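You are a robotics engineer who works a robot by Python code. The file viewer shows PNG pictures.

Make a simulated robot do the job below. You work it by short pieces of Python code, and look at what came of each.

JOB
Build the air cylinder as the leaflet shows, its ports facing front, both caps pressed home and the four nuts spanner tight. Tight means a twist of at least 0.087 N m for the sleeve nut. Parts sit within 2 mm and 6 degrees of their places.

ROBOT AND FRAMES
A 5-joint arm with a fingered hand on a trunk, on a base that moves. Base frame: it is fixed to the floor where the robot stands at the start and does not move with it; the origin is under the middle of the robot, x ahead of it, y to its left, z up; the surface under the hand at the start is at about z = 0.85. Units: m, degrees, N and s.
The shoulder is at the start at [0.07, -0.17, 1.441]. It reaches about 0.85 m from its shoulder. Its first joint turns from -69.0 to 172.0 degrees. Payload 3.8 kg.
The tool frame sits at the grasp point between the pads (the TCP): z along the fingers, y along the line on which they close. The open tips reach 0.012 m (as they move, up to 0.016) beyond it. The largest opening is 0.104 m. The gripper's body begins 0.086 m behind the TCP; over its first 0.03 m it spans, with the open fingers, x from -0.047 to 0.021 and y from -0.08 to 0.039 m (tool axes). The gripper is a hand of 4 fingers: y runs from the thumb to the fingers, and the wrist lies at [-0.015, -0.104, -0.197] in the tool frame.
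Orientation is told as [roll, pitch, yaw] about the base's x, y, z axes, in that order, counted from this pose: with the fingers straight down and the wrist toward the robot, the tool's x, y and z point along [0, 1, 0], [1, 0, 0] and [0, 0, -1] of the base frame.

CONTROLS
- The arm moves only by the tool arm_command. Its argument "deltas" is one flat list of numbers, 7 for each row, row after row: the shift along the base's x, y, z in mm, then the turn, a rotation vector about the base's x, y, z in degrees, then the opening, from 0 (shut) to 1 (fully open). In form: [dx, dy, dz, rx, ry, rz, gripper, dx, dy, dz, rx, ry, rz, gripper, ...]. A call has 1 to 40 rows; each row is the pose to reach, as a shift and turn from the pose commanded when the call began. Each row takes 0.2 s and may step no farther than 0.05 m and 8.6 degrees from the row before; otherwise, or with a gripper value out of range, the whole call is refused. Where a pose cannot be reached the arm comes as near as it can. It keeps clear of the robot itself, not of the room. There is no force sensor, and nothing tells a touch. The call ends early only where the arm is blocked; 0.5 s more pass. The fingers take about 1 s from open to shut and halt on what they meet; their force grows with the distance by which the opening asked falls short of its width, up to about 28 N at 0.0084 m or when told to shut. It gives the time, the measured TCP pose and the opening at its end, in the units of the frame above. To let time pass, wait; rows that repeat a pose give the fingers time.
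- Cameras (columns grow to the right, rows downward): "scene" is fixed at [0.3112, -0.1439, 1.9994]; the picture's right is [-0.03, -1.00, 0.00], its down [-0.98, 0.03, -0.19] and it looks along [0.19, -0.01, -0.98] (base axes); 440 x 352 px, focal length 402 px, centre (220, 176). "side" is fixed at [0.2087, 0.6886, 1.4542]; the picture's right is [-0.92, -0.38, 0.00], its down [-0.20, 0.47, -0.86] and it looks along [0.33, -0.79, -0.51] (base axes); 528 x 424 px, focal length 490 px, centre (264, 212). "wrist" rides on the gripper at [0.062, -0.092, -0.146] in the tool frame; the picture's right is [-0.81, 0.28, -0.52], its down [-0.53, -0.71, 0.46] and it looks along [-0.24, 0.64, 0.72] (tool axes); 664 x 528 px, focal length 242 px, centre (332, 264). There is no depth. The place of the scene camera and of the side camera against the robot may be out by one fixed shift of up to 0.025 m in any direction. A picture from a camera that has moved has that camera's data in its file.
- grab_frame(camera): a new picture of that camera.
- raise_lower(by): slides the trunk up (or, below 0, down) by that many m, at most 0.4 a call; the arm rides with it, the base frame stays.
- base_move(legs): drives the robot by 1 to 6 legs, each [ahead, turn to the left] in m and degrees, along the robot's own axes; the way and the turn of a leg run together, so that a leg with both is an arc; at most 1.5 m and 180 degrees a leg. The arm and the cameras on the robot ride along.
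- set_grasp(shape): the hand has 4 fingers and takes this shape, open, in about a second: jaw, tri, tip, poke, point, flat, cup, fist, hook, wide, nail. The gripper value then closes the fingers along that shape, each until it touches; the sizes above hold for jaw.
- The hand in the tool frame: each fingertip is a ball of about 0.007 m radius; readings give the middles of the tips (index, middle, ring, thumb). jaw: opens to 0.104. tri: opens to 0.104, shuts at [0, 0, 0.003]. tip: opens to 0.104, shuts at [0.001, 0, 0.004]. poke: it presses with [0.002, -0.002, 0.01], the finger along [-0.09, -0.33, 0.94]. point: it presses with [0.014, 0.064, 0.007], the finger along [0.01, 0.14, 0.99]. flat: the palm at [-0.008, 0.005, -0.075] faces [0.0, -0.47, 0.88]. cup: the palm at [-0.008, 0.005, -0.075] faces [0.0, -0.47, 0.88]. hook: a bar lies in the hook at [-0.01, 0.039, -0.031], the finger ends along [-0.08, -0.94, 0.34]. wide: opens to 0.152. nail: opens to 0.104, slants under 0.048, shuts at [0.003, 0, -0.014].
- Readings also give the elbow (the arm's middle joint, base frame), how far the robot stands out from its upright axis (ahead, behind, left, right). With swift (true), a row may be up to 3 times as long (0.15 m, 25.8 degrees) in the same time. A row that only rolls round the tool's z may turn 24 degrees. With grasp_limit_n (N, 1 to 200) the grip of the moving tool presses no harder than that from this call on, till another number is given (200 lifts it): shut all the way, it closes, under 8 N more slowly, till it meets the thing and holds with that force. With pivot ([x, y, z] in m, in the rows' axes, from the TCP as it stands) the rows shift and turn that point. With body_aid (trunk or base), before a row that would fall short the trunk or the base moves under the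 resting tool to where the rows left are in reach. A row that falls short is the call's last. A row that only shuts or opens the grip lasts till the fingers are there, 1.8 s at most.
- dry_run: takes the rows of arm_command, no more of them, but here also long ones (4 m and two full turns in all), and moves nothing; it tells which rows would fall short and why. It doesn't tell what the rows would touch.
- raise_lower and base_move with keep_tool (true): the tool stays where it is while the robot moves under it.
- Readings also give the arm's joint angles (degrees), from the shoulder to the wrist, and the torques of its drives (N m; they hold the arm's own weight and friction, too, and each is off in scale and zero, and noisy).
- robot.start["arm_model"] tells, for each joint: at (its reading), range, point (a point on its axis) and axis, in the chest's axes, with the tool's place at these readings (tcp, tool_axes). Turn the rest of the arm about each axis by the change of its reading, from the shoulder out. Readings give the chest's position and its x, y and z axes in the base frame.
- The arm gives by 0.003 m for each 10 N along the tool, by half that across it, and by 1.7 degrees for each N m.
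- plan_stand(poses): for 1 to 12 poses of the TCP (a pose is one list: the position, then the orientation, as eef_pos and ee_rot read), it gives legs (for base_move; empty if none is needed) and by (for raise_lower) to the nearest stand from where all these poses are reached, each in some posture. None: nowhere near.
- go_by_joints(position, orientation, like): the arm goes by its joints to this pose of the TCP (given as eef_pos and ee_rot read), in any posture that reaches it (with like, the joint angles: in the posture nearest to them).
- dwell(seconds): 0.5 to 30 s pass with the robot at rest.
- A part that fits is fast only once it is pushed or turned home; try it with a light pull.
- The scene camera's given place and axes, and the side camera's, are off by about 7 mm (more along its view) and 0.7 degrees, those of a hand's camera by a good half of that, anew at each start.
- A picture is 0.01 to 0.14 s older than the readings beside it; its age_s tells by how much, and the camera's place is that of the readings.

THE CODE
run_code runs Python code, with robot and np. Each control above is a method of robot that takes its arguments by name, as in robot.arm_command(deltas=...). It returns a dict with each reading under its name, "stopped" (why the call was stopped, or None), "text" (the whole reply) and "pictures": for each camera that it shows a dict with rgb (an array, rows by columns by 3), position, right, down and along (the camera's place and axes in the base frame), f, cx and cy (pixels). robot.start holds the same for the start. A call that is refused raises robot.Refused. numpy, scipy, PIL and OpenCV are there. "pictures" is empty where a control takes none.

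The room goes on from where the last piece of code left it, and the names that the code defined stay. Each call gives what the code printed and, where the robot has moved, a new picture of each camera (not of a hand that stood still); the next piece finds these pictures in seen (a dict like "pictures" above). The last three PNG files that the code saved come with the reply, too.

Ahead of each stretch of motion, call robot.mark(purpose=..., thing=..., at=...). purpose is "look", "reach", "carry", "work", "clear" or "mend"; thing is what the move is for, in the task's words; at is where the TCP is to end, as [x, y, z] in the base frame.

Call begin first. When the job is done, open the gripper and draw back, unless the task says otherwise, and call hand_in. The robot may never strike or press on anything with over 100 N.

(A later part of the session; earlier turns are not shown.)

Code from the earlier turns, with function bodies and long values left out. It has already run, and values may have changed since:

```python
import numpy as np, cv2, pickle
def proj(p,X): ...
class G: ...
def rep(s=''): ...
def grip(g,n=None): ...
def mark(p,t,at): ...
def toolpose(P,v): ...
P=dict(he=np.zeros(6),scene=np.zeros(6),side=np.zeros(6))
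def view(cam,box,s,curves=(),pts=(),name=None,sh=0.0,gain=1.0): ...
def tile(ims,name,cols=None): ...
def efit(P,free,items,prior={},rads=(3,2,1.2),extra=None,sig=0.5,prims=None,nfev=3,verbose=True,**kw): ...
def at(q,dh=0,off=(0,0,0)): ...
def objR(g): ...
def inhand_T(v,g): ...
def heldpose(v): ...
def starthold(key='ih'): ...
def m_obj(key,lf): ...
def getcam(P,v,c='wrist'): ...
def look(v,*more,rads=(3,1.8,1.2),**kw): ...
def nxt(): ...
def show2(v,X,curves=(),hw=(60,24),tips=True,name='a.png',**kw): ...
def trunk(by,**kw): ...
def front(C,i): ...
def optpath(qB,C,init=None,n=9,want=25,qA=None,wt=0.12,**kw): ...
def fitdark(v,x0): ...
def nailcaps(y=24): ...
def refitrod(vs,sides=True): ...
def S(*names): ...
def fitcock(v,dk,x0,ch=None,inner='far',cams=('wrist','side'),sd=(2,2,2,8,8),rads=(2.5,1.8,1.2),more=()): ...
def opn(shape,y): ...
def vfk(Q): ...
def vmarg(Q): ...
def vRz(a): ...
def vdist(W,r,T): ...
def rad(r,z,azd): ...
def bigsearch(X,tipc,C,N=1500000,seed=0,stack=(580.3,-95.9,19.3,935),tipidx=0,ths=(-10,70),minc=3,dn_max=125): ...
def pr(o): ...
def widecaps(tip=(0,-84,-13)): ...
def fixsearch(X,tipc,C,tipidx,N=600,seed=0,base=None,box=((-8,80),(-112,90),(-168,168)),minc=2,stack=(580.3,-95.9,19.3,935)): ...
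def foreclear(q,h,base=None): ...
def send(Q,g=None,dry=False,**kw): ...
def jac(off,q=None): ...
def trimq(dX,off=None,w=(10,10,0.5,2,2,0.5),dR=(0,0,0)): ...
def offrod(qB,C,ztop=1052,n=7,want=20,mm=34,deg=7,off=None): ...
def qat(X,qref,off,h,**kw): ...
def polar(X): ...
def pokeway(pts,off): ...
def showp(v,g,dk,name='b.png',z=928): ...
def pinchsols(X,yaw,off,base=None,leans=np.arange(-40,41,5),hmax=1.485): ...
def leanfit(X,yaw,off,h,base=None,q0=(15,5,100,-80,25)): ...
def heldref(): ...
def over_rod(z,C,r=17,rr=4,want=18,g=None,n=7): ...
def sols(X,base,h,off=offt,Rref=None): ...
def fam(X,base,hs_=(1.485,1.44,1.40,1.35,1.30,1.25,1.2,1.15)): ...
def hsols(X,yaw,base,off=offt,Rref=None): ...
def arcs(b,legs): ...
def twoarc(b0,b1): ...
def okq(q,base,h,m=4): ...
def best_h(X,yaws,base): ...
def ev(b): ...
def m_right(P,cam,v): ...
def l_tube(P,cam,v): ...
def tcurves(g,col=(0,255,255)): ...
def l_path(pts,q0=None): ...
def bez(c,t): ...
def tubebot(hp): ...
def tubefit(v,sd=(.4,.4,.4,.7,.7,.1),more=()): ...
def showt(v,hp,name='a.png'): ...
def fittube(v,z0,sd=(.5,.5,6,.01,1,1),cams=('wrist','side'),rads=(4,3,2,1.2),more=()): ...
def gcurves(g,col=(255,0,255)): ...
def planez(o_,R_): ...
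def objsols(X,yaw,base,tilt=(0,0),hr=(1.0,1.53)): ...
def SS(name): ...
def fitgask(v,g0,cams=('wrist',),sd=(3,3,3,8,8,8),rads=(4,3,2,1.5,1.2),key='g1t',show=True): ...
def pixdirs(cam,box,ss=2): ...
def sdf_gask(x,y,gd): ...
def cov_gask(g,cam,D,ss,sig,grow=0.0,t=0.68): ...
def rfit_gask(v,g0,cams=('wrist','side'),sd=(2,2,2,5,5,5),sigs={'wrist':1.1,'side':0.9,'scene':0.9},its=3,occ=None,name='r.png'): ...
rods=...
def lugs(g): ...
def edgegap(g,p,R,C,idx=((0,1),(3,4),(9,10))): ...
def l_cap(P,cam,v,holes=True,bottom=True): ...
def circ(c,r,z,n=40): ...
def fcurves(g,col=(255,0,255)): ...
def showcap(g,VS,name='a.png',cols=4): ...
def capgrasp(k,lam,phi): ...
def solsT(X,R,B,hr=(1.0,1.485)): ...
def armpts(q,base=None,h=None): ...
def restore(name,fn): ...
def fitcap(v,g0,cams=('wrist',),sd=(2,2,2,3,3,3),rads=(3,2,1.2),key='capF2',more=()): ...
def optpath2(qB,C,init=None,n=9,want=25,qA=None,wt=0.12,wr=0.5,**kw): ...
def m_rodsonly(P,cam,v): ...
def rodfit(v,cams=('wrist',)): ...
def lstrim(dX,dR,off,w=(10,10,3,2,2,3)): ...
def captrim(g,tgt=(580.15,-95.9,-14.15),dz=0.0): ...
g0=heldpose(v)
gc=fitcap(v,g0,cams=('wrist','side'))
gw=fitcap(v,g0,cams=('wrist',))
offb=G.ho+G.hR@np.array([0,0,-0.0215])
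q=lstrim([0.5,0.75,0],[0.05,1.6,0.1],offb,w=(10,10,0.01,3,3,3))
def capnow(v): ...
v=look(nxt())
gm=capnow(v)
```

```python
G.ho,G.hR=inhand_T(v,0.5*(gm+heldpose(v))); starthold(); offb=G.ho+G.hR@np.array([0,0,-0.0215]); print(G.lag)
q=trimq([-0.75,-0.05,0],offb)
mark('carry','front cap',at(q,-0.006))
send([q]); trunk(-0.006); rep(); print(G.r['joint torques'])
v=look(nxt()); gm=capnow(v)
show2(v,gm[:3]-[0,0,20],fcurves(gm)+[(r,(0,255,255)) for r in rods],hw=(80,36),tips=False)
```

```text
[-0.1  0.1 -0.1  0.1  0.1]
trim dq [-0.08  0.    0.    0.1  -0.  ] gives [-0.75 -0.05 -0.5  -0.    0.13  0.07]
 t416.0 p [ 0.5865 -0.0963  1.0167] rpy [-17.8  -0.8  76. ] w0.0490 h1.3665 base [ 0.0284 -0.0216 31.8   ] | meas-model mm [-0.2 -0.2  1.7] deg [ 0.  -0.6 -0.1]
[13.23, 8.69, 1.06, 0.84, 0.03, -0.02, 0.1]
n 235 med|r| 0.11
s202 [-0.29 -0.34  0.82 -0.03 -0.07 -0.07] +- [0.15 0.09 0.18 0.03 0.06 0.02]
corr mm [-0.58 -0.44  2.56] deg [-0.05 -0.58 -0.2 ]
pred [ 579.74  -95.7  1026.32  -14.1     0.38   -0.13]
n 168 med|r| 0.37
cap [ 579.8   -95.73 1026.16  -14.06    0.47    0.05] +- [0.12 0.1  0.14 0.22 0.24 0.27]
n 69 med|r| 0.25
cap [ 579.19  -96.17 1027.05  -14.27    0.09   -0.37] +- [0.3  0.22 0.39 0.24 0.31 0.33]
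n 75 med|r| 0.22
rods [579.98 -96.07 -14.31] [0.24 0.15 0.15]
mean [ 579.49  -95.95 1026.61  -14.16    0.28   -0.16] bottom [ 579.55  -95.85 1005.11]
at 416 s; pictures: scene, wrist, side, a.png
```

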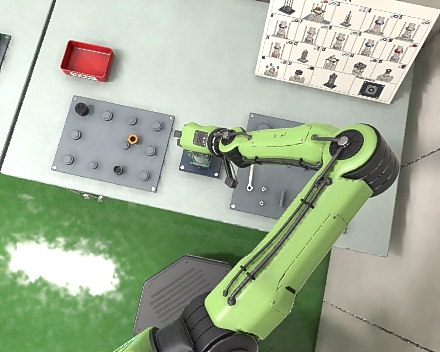

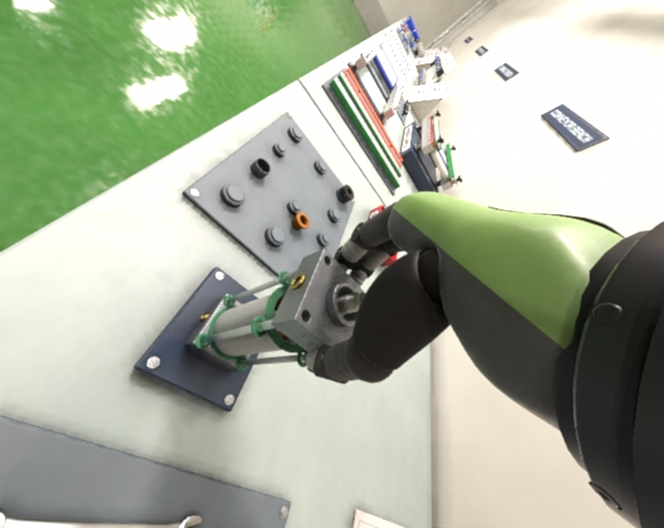

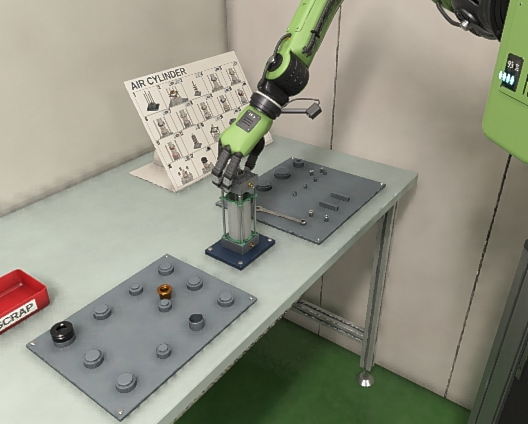

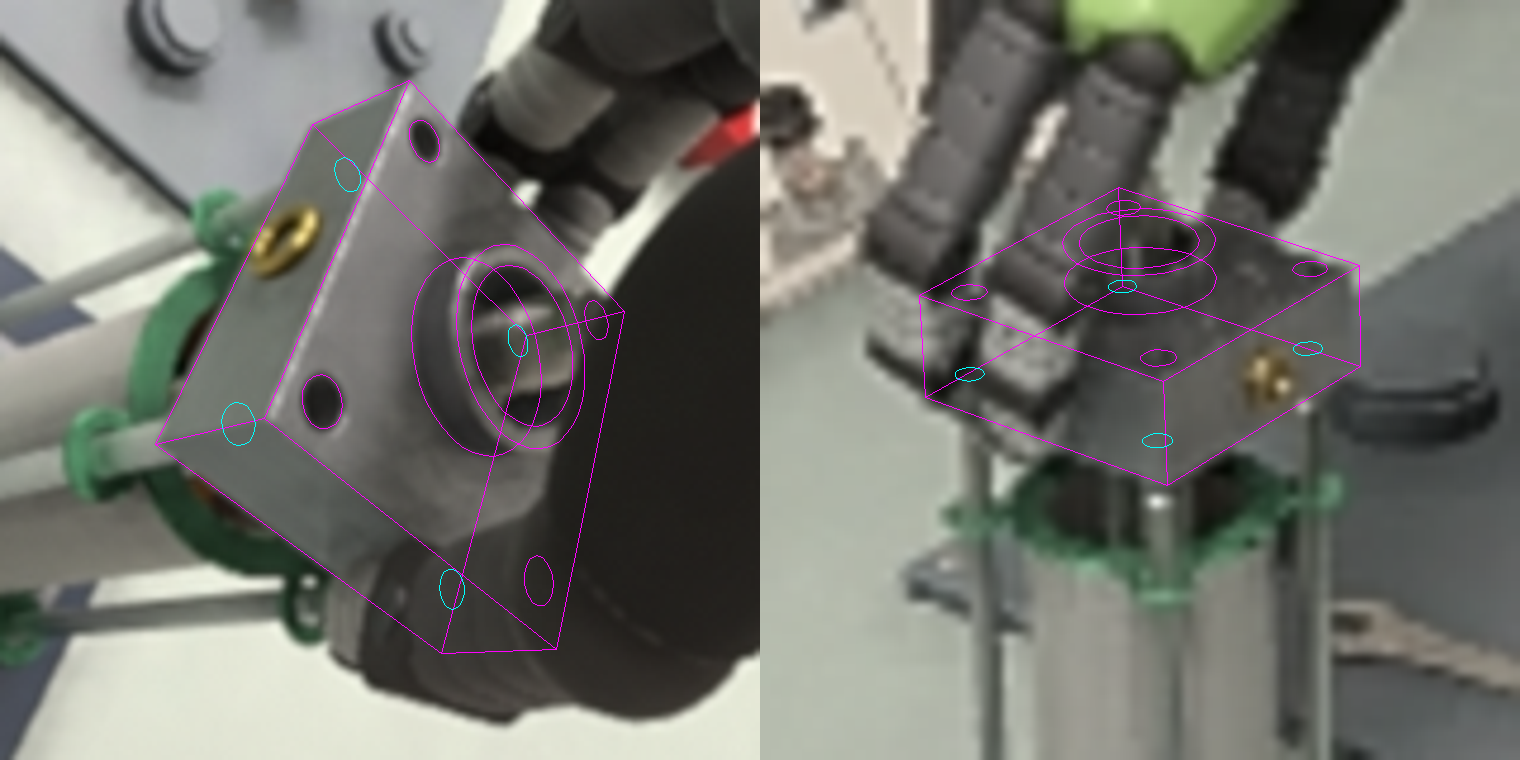

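```python
mark('carry','front cap',at(G.q,-0.025))
trunk(-0.025); rep(); print(G.r['joint torques'])
v=look(nxt()); gm=capnow(v)
show2(v,gm[:3]-[0,0,20],fcurves(gm)+[(r,(0,255,255)) for r in rods],hw=(80,36),tips=False)
show2(v,gm[:3]-[0,0,20],[],hw=(80,36),tips=False,name='b.png')
```

```text
t417.0 p [ 0.5855 -0.0954  0.9966] rpy [-17.8  -0.8  76. ] w0.0450 h1.3415 base [ 0.0284 -0.0216 31.8   ] | meas-model mm [-1.2  0.7  6.6] deg [ 0.  -0.6 -0.1]
[8.66, 7.51, 1.34, -0.47, 0.07, -0.06, 0.0]
n 234 med|r| 0.10
s203 [-0.32 -0.87 -0.41  0.02 -0.16 -0.03] +- [0.14 0.08 0.17 0.03 0.06 0.02]
corr mm [-1.81  0.55  5.88] deg [ 0.01 -0.76 -0.15]
pred [ 578.42  -94.73 1004.62  -14.06    0.44   -0.31]
n 134 med|r| 0.42
cap [ 578.44  -96.3  1004.36  -10.69    4.11   -2.11] +- [0.15 0.13 0.16 0.32 0.38 0.33]
n 41 med|r| 0.35
cap [ 578.36  -96.26 1004.14  -11.71    2.96   -0.83] +- [0.48 0.37 0.59 0.45 0.63 0.5 ]
n 43 med|r| 0.19
rods [579.93 -96.11 -14.25] [0.29 0.17 0.18]
mean [ 578.4   -96.28 1004.25  -11.2     3.53   -1.47] bottom [578.95 -94.95 982.8 ]
at 417 s; pictures: scene, wrist, side, a.png, b.png
```

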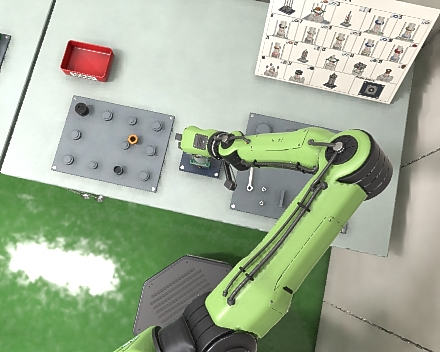

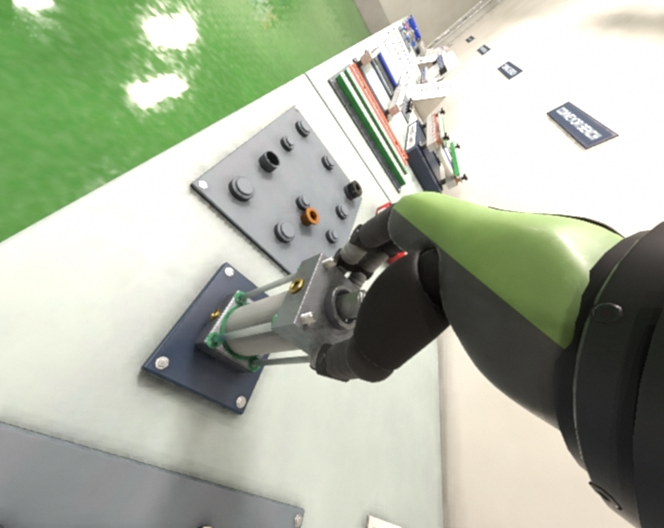

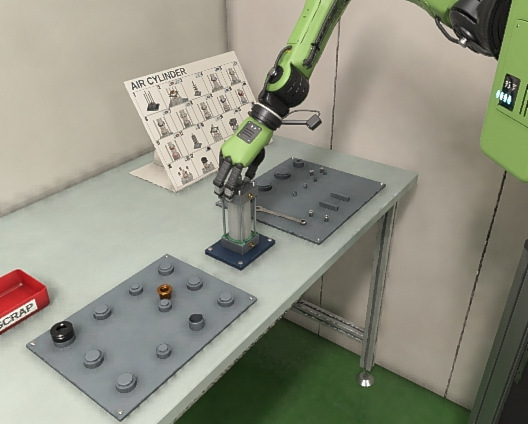

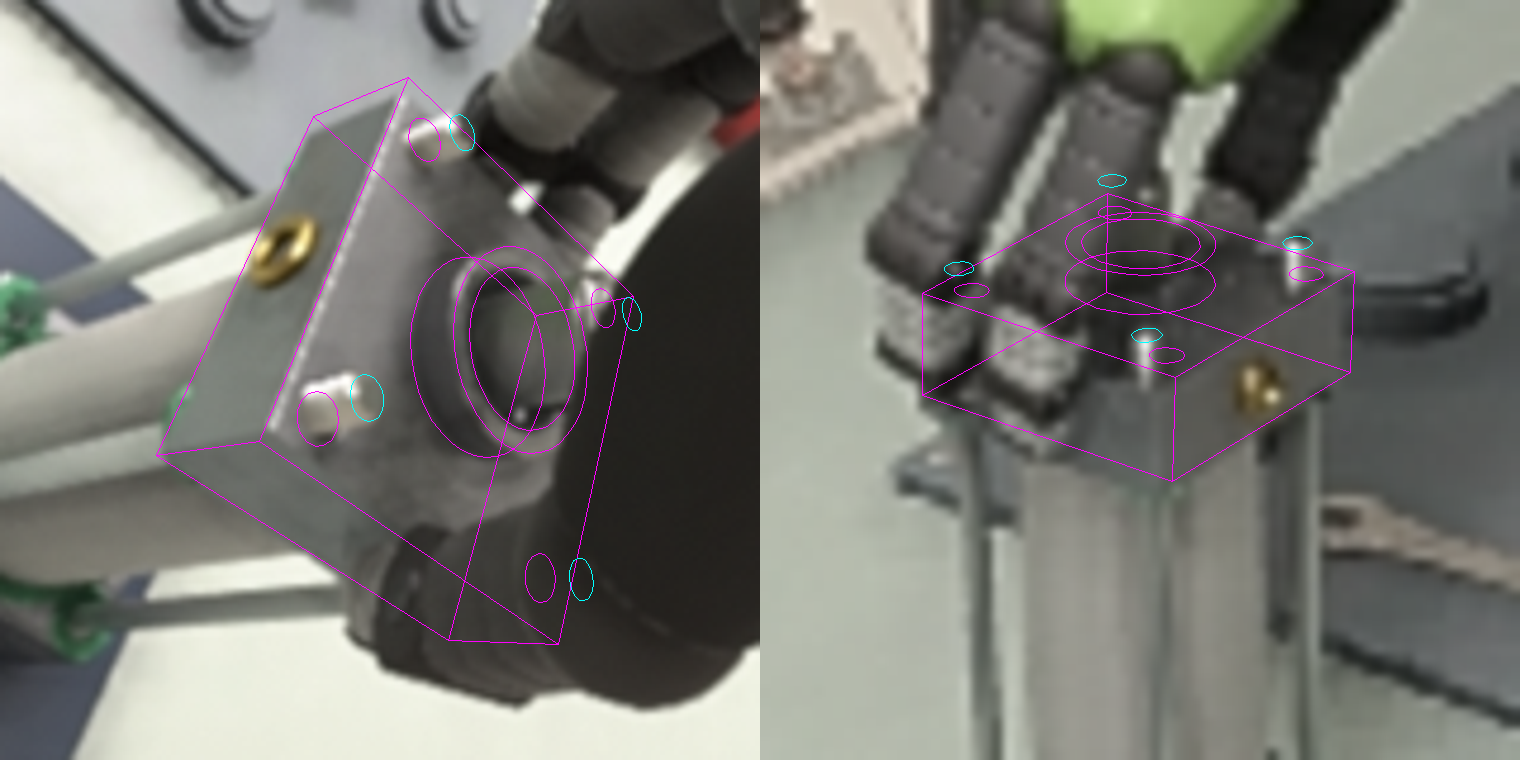

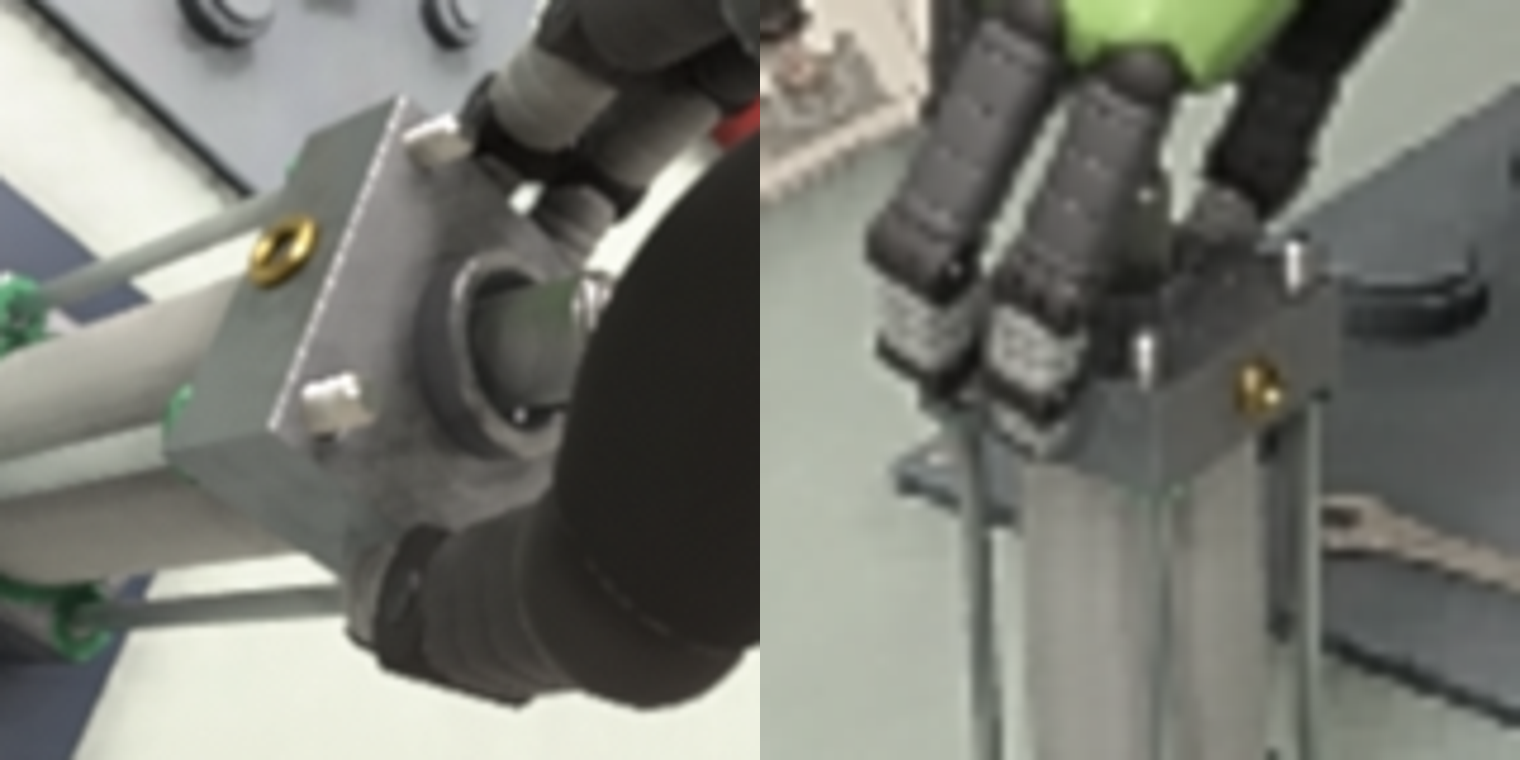

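```python
for z in (1000,1002):
    gc=fitcap(v,[580.1,-95.9,z,-14.1,0,0],cams=('wrist','side'),sd=(0.7,0.7,3,1,1.5,1.5))
gw=fitcap(v,[580.1,-95.9,1001,-14.1,0,0],cams=('wrist',),sd=(0.4,0.4,3,1,1.5,1.5))
show2(v,gc[:3]-[0,0,20],fcurves(gc)+[(r,(0,255,255)) for r in rods],hw=(80,36),tips=True)
print(G.tips*1e3); print(G.r['text'])
```

```text
n 144 med|r| 0.37
cap [ 580.7   -95.64 1001.05  -13.43   -0.4    -0.23] +- [0.13 0.12 0.16 0.28 0.33 0.32]
n 146 med|r| 0.35
cap [ 580.58  -95.7  1001.39  -13.07    0.22   -0.85] +- [0.13 0.11 0.15 0.26 0.3  0.3 ]
n 54 med|r| 0.28
cap [ 580.12  -95.99 1001.96  -13.41   -0.29   -0.87] +- [0.25 0.19 0.33 0.28 0.38 0.35]
[[  9.   29.    3.5]
 [ -8.4  29.3   3.6]
 [-25.7  -3.7 -65.3]
 [ -0.8 -33.2   3.1]]
time: 417.0
eef_pos: [0.5855, -0.0954, 0.9966]
ee_rot: [-17.8, -0.8, 76.0]
width: 0.045
shape: tri
fingertips: [[0.009, 0.029, 0.0035], [-0.0084, 0.0293, 0.0036], [-0.0257, -0.0037, -0.0653], [-0.0008, -0.0332, 0.0031]]
joint angles: [-45.9, 108.8, 0.0, 117.9, 0.0, -12.3, 64.4]
joint torques: [8.66, 7.51, 1.34, -0.47, 0.07, -0.06, 0.0]
elbow: [0.4335, -0.3548, 1.3999]
trunk travel left (down, up): [-0.797, 0.143]
robot x, y, heading: [0.0284, -0.0216, 31.8]
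stands out: [0.487, 0.272, 0.309, 0.565]
chest position: [0.029, -0.0272, 1.3444]
chest axes: [[0.8523, 0.523, 0.0012], [-0.523, 0.8523, -0.0007], [-0.0014, 0.0, 1.0]]
at 417 s; pictures: a.png
```

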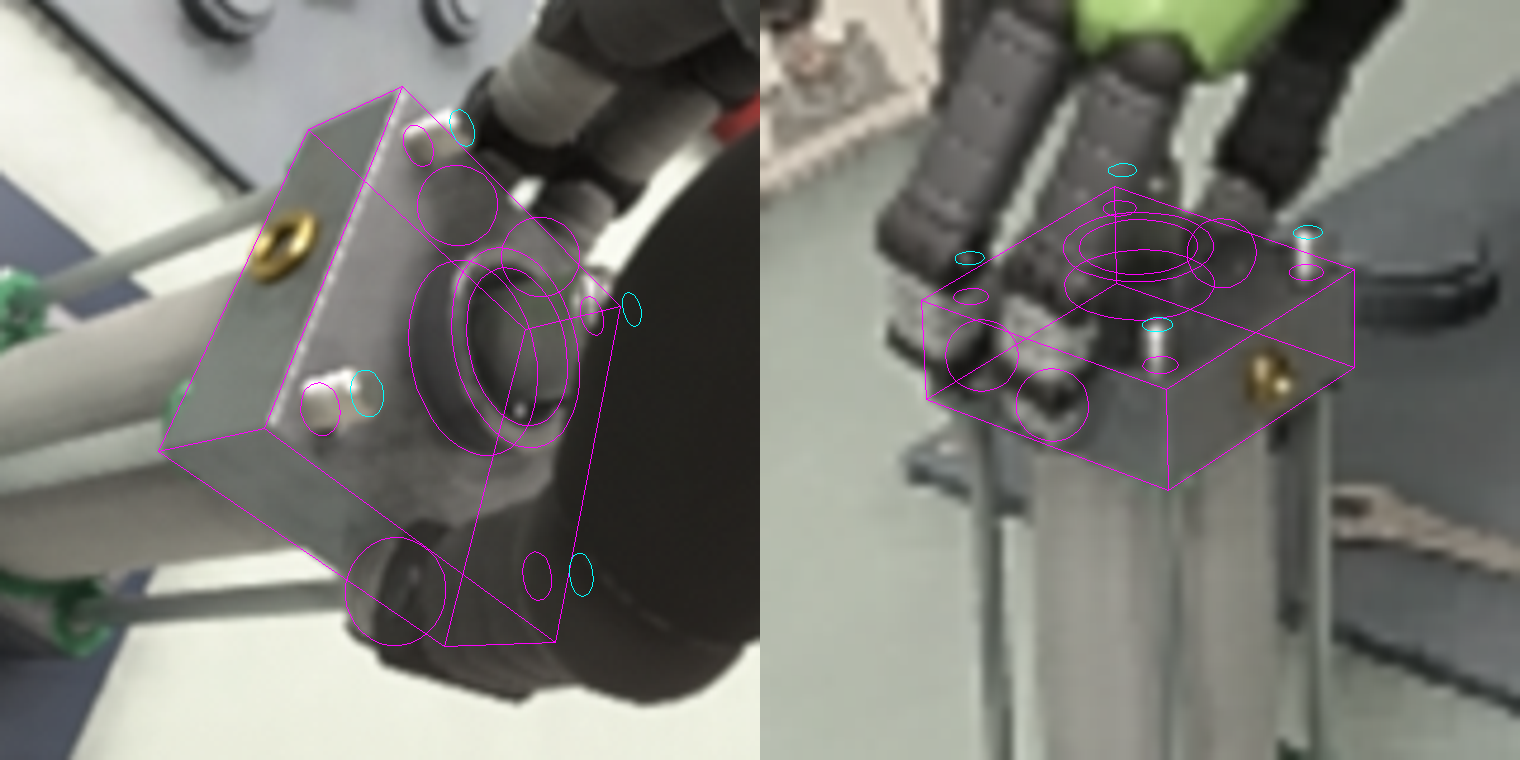

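```python
ims=[]
for k in('s202','s203'):
    ims.append(view(getcam(P,k),(265,205,415,385),4.2,sh=0.6,gain=1.5))
tile(ims,'a.png')
ims=[]
for k in('s202','s203'):
    cam=getcam(P,k,'side'); p,R=toolpose(P,k); u=proj(cam,p+[0,0,0.03]); ims.append(view(cam,(u[0]-32,u[1]-36,u[0]+32,u[1]+36),11,sh=0.8,gain=1.6))
tile(ims,'b.png')
ims=[]
for k in('s202','s203'):
    cam=getcam(P,k,'scene'); p,R=toolpose(P,k); u=proj(cam,p+[0,0,0.03]); ims.append(view(cam,(u[0]-32,u[1]-30,u[0]+32,u[1]+30),11,sh=0.8,gain=1.3))
tile(ims,'c.png'); print(G.q, G.r['stopped'])
```

```text
[-46.2142 108.9684 117.292  -11.3347  64.6753] None
at 417 s; pictures: a.png, b.png, c.png
```

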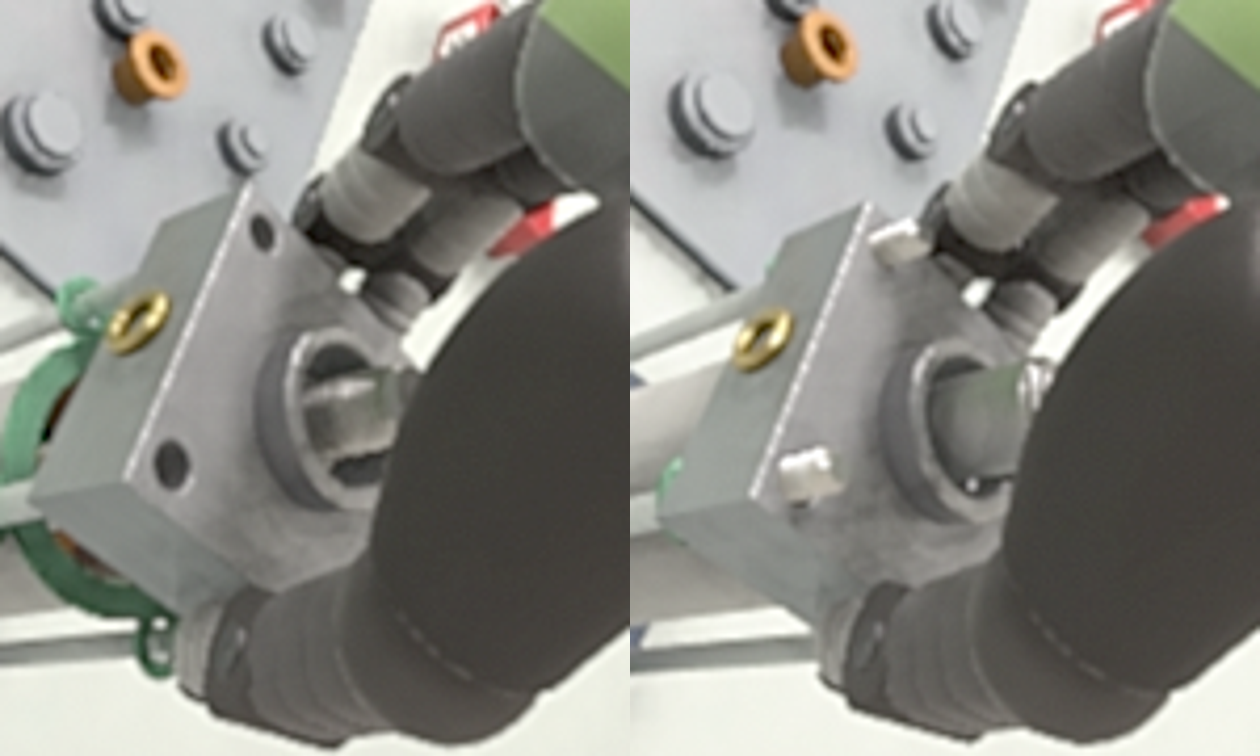

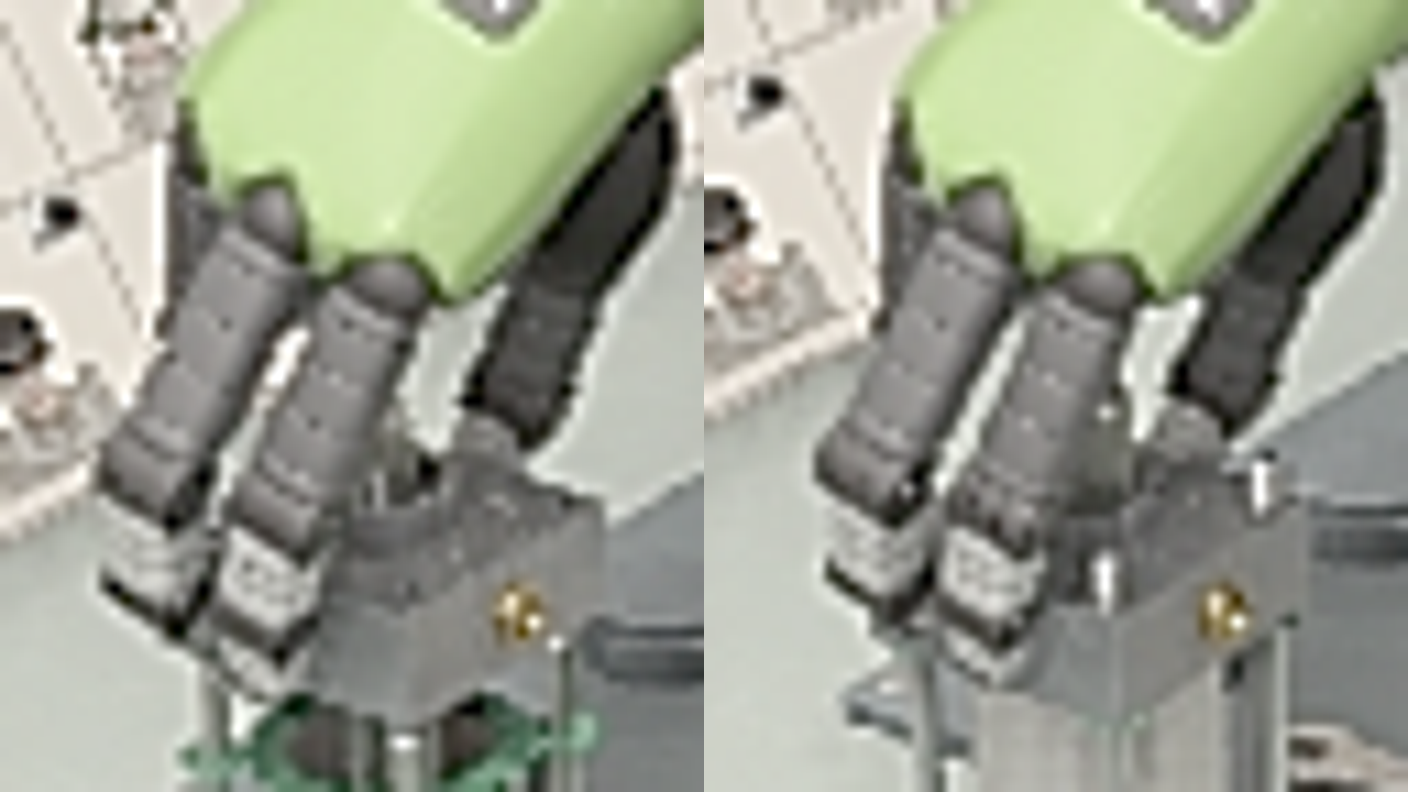

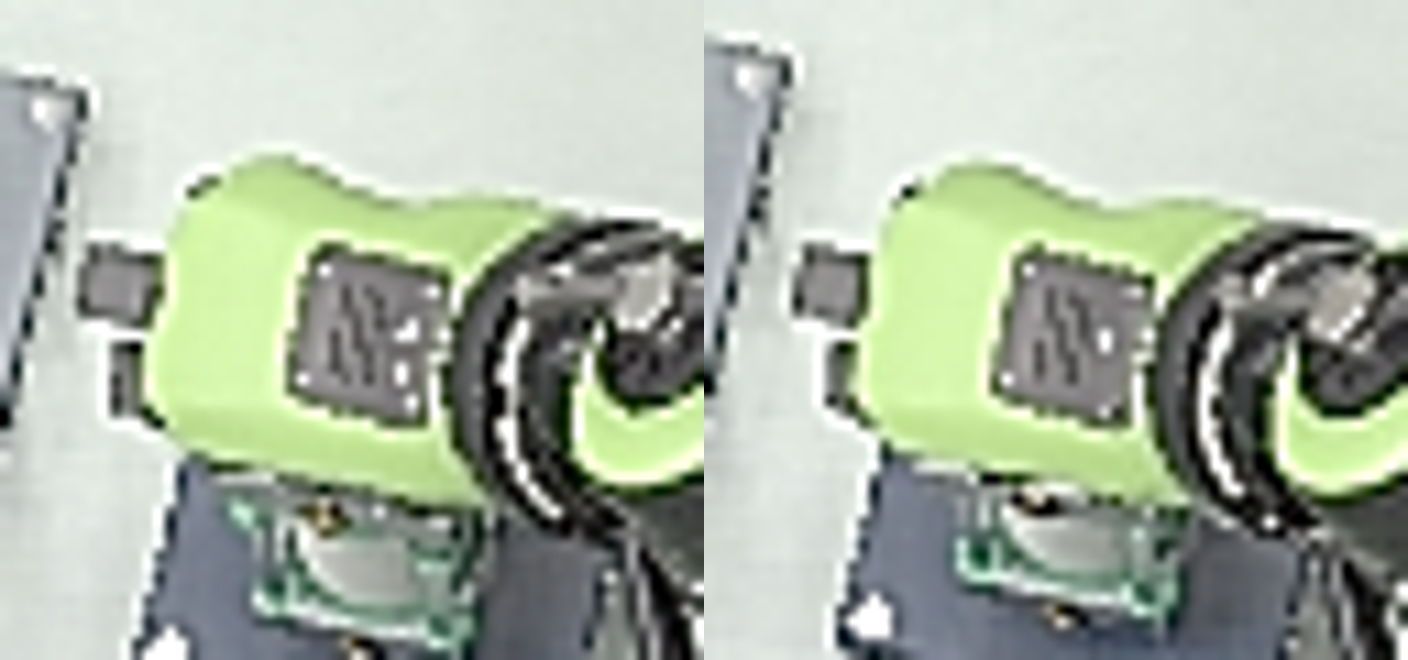

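```python
mark('clear','front cap',G.p)
grip(0.70); rep(); print(G.r['joint torques'],G.r['joint angles'],G.tips*1e3)
v=look(nxt())
gc=fitcap(v,[580.1,-95.9,1001.5,-14.1,0,0],cams=('wrist','side'),sd=(0.7,0.7,3,1,1.5,1.5))
gw=fitcap(v,[580.1,-95.9,1001.5,-14.1,0,0],cams=('wrist',),sd=(0.4,0.4,3,1,1.5,1.5))
show2(v,gc[:3]-[0,0,10],fcurves(gc)+[(r,(0,255,255)) for r in rods],hw=(70,30),tips=False)
show2(v,gc[:3]-[0,0,10],[],hw=(70,30),tips=False,name='b.png')
```

```text
t418.0 p [ 0.5861 -0.0973  0.9931] rpy [-17.8  -0.8  76. ] w0.0736 h1.3415 base [ 0.0285 -0.0216 31.9   ] | meas-model mm [-0.5 -1.2  3.1] deg [ 0.  -0.6 -0.1]
[11.1, 7.29, 1.26, 0.37, 0.04, -0.01, 0.03] [-46.1, 108.4, 0.0, 117.7, 0.0, -12.1, 63.9] [[  9.9  43.1   4.4]
 [ -8.3  42.7   4.1]
 [-24.9  -6.5 -56.1]
 [  0.1 -44.1   3.1]]
n 230 med|r| 0.12
s204 [-0.27 -0.37 -0.02 -0.09 -0.11 -0.  ] +- [0.14 0.08 0.17 0.03 0.06 0.02]
corr mm [-0.96 -0.99  2.8 ] deg [-0.06 -0.66 -0.15]
n 155 med|r| 0.39
cap [ 580.41  -95.77 1001.86  -12.97   -0.08   -1.31] +- [0.13 0.1  0.15 0.25 0.28 0.29]
n 60 med|r| 0.35
cap [ 580.23  -95.85 1001.95  -13.16   -0.27   -0.98] +- [0.24 0.19 0.33 0.27 0.34 0.33]
at 418 s; pictures: scene, wrist, side, a.png, b.png
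```

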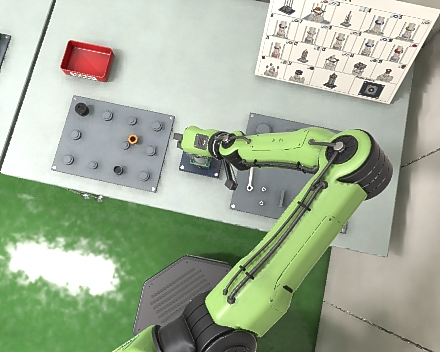

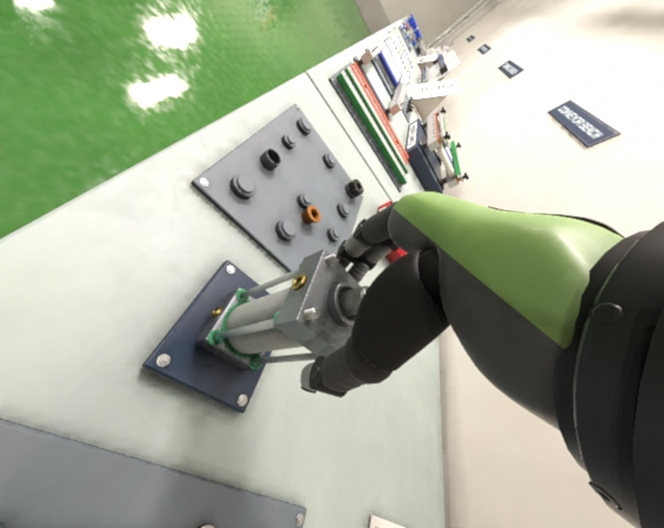

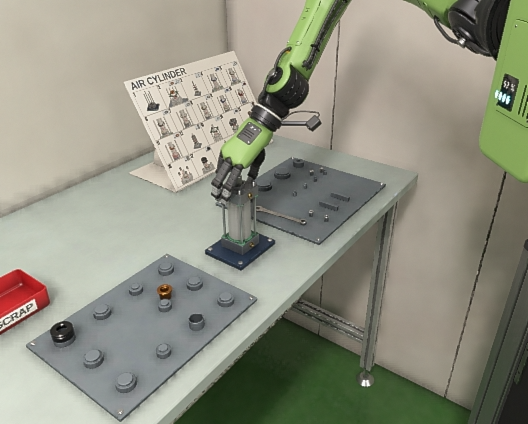

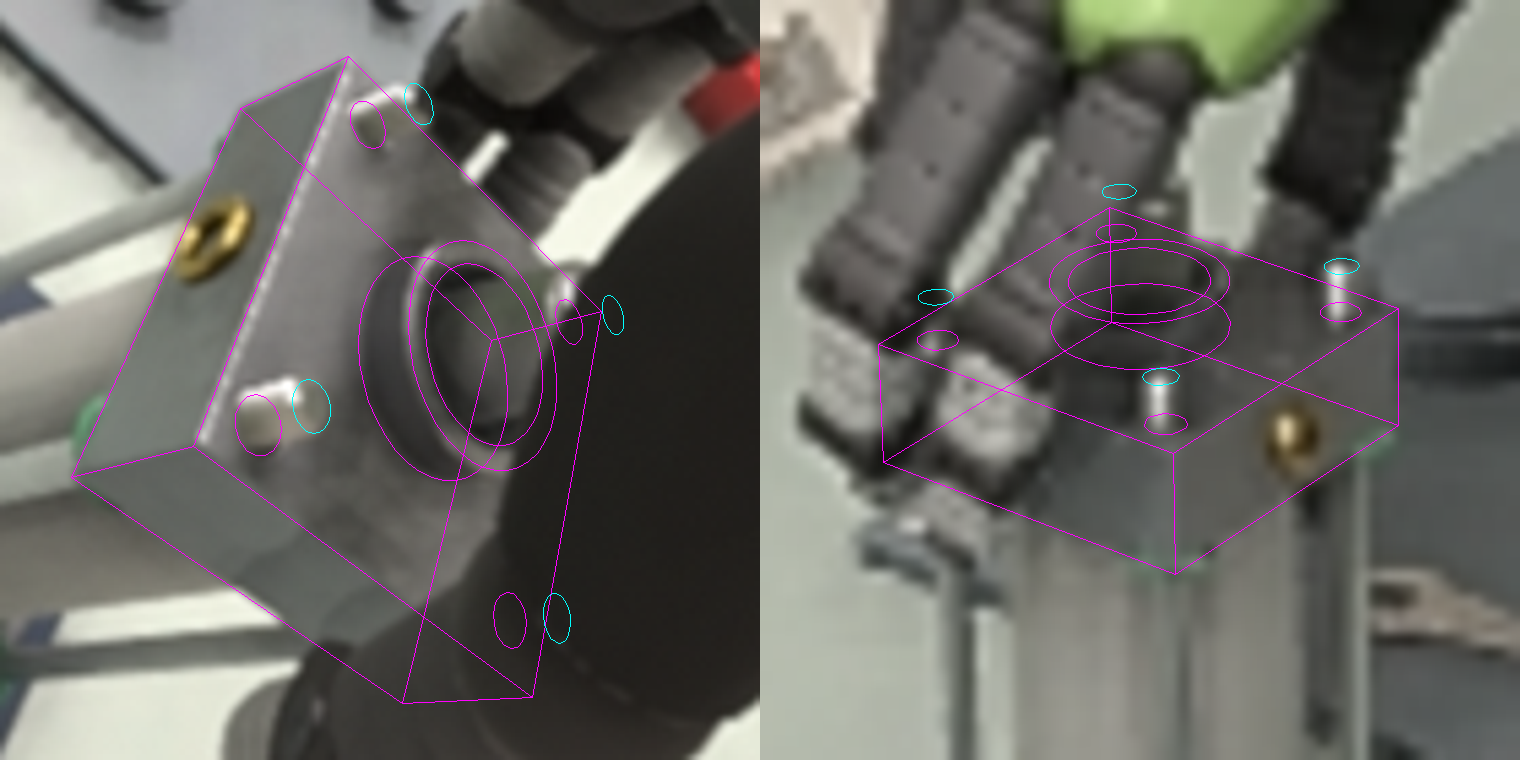

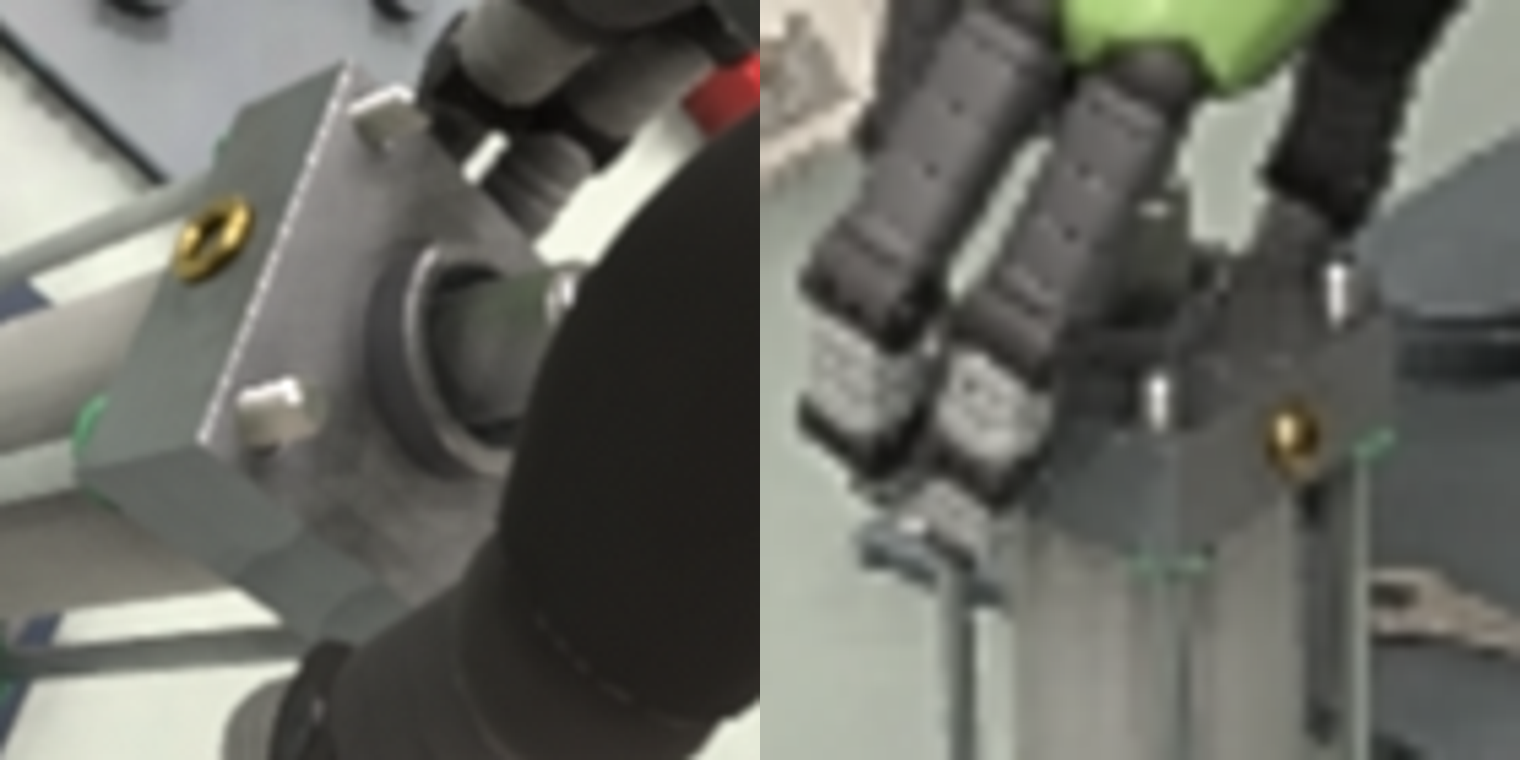

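```python
keys=[]; items=[]; pri={'d_cap':(P['d_cap'].copy(),[0.05,1,0.3,0.3,0.5,0.3])}
for k in ('s198','s199','s200','s201','s202'):
    P['cp_'+k]=heldpose(k); keys.append('cp_'+k); pri['cp_'+k]=(P['cp_'+k].copy(),[1,1,1,1,1,1]); items+=[(k,c,m_obj('cp_'+k,l_cap)) for c in('wrist','side')]
d0=P['d_cap'].copy()
sd=efit(P,keys+['d_cap'],items,prior=pri,rads=(2,1.2)); print(d0.round(2),P['d_cap'].round(2),sd['d_cap'].round(2))
gc=fitcap(v,[580.1,-95.9,1001.5,-13.3,0,0],cams=('wrist','side'),sd=(0.7,0.7,3,1,1.5,1.5)); print('bottom',gc[2]-P['d_cap'][1])
gk=np.array([580.52,-95.57,978.78,75.02,0,0])
def gedge(g,dz): return [((np.array([[x+6.5*np.cos(a),y+6.5*np.sin(a),g[2]+dz] for a in np.linspace(0,6.29,40)]))*1e-3,(0,255,255)) for x,y,_ in lugs(g)]
cam=getcam(P,v); u=proj(cam,np.array([549,-114,979])*1e-3); a=view(cam,(u[0]-14,u[1]-16,u[0]+14,u[1]+12),26,fcurves(gc)+gedge(gk,0.68)+gedge(gk,-0.68),sh=0.6); b=view(cam,(u[0]-14,u[1]-16,u[0]+14,u[1]+12),26,sh=0.6)
tile([a,b],'a.png')
cam=getcam(P,v,'side'); u=proj(cam,np.array([556,-90,981])*1e-3); a=view(cam,(u[0]-18,u[1]-12,u[0]+16,u[1]+12),22,fcurves(gc)+gedge(gk,0.68)+gedge(gk,-0.68),sh=0.6); b=view(cam,(u[0]-18,u[1]-12,u[0]+16,u[1]+12),22,sh=0.6)
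tile([a,b],'b.png')
```

```text
n 852 med|r| 0.27
[29.01 21.22 14.08 11.1   7.99  3.26] [28.95 21.87 14.   11.49  7.82  3.47] [0.03 0.11 0.07 0.06 0.09 0.04]
n 150 med|r| 0.37
cap [ 580.43  -95.67 1001.94  -13.04   -0.24   -1.53] +- [0.12 0.1  0.15 0.25 0.26 0.28]
bottom 980.066997775089
at 418 s; pictures: a.png, b.png
```

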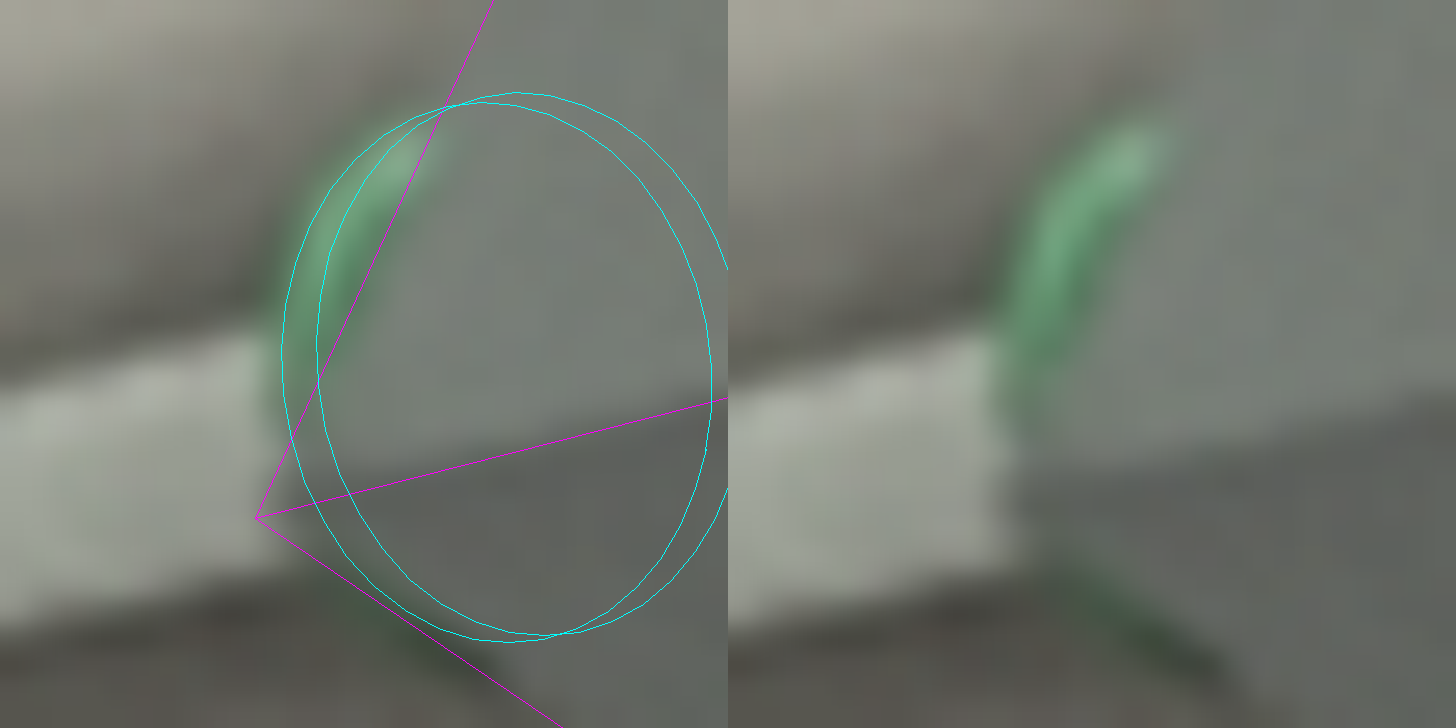

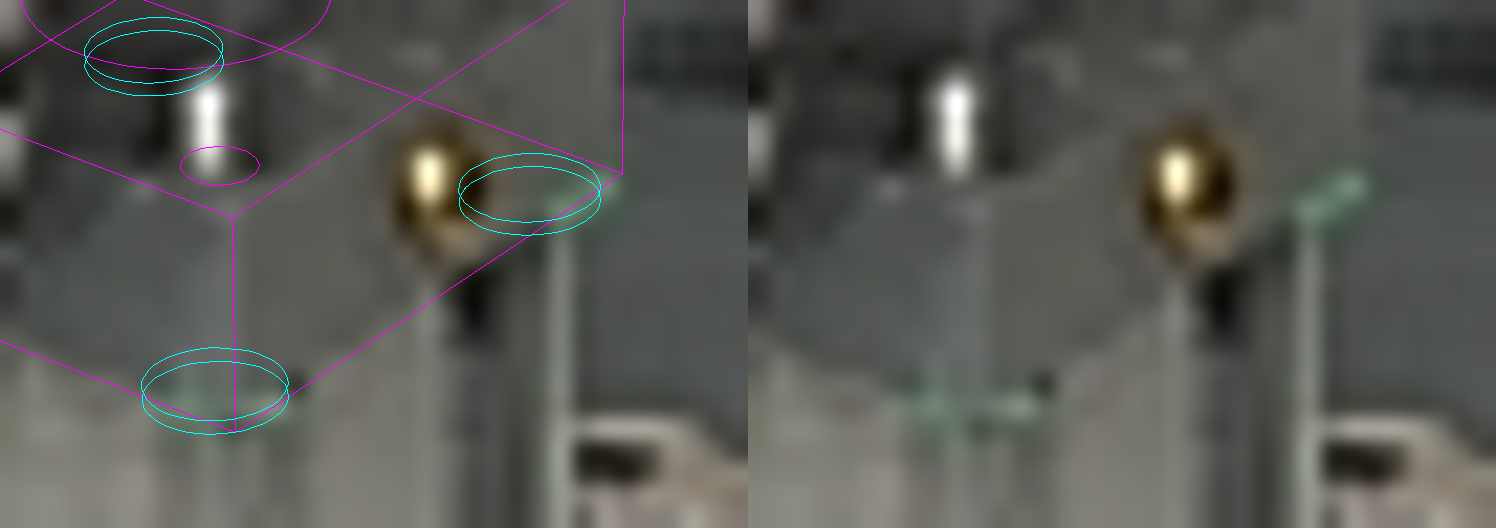

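```python
mark('work','front cap',at(G.q,-0.005))
grip(0.42,22); rep(); print(G.r['joint torques'],G.tips[[0,1,3]]*1e3)
trunk(-0.005); rep(); print(G.r['joint torques'],G.tips[[0,1,3]]*1e3)
v=look(nxt())
gc=fitcap(v,[580.3,-95.8,1001.5,-13.3,0,0],cams=('wrist','side'),sd=(0.7,0.7,3,1,1.5,1.5))
gw=fitcap(v,[580.3,-95.8,1001.5,-13.3,0,0],cams=('wrist',),sd=(0.4,0.4,3,1,1.5,1.5))
show2(v,gc[:3]-[0,0,10],fcurves(gc)+[(r,(0,255,255)) for r in rods],hw=(70,30),tips=False)
```

```text
t418.9 p [ 0.5855 -0.0959  0.9929] rpy [-17.8  -0.8  76. ] w0.0532 h1.3415 base [ 0.0284 -0.0216 31.9   ] | meas-model mm [-1.1  0.2  2.9] deg [ 0.  -0.6 -0.1]
[8.3, 7.66, 1.11, -0.61, 0.05, -0.24, -0.06] [[  8.9  32.1   3.8]
 [ -9.   31.7   4. ]
 [  0.3 -36.1   3.3]]
 t419.8 p [ 0.5849 -0.0949  0.9898] rpy [-17.9  -0.8  75.9] w0.0468 h1.3365 base [ 0.0284 -0.0216 31.8   ] | meas-model mm [-1.6  1.2  4.8] deg [-0.  -0.7 -0.2]
[5.93, 7.07, 1.21, -0.36, 0.07, -0.14, -0.06] [[  8.   29.4   3.8]
 [ -8.5  29.4   3.7]
 [ -0.4 -33.4   2.4]]
n 229 med|r| 0.10
s205 [-0.16 -0.85 -0.03  0.04 -0.12  0.  ] +- [0.14 0.08 0.16 0.03 0.06 0.02]
corr mm [-2.06  0.71  5.24] deg [ 0.02 -0.79 -0.2 ]
n 145 med|r| 0.33
cap [ 580.14  -96.96 1002.14  -14.25   -0.18   -0.82] +- [0.13 0.11 0.16 0.26 0.28 0.3 ]
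n 49 med|r| 0.26
cap [ 580.62  -96.57 1001.57  -14.     -0.15   -0.97] +- [0.25 0.19 0.34 0.28 0.33 0.39]
at 420 s; pictures: scene, wrist, side, a.png
```

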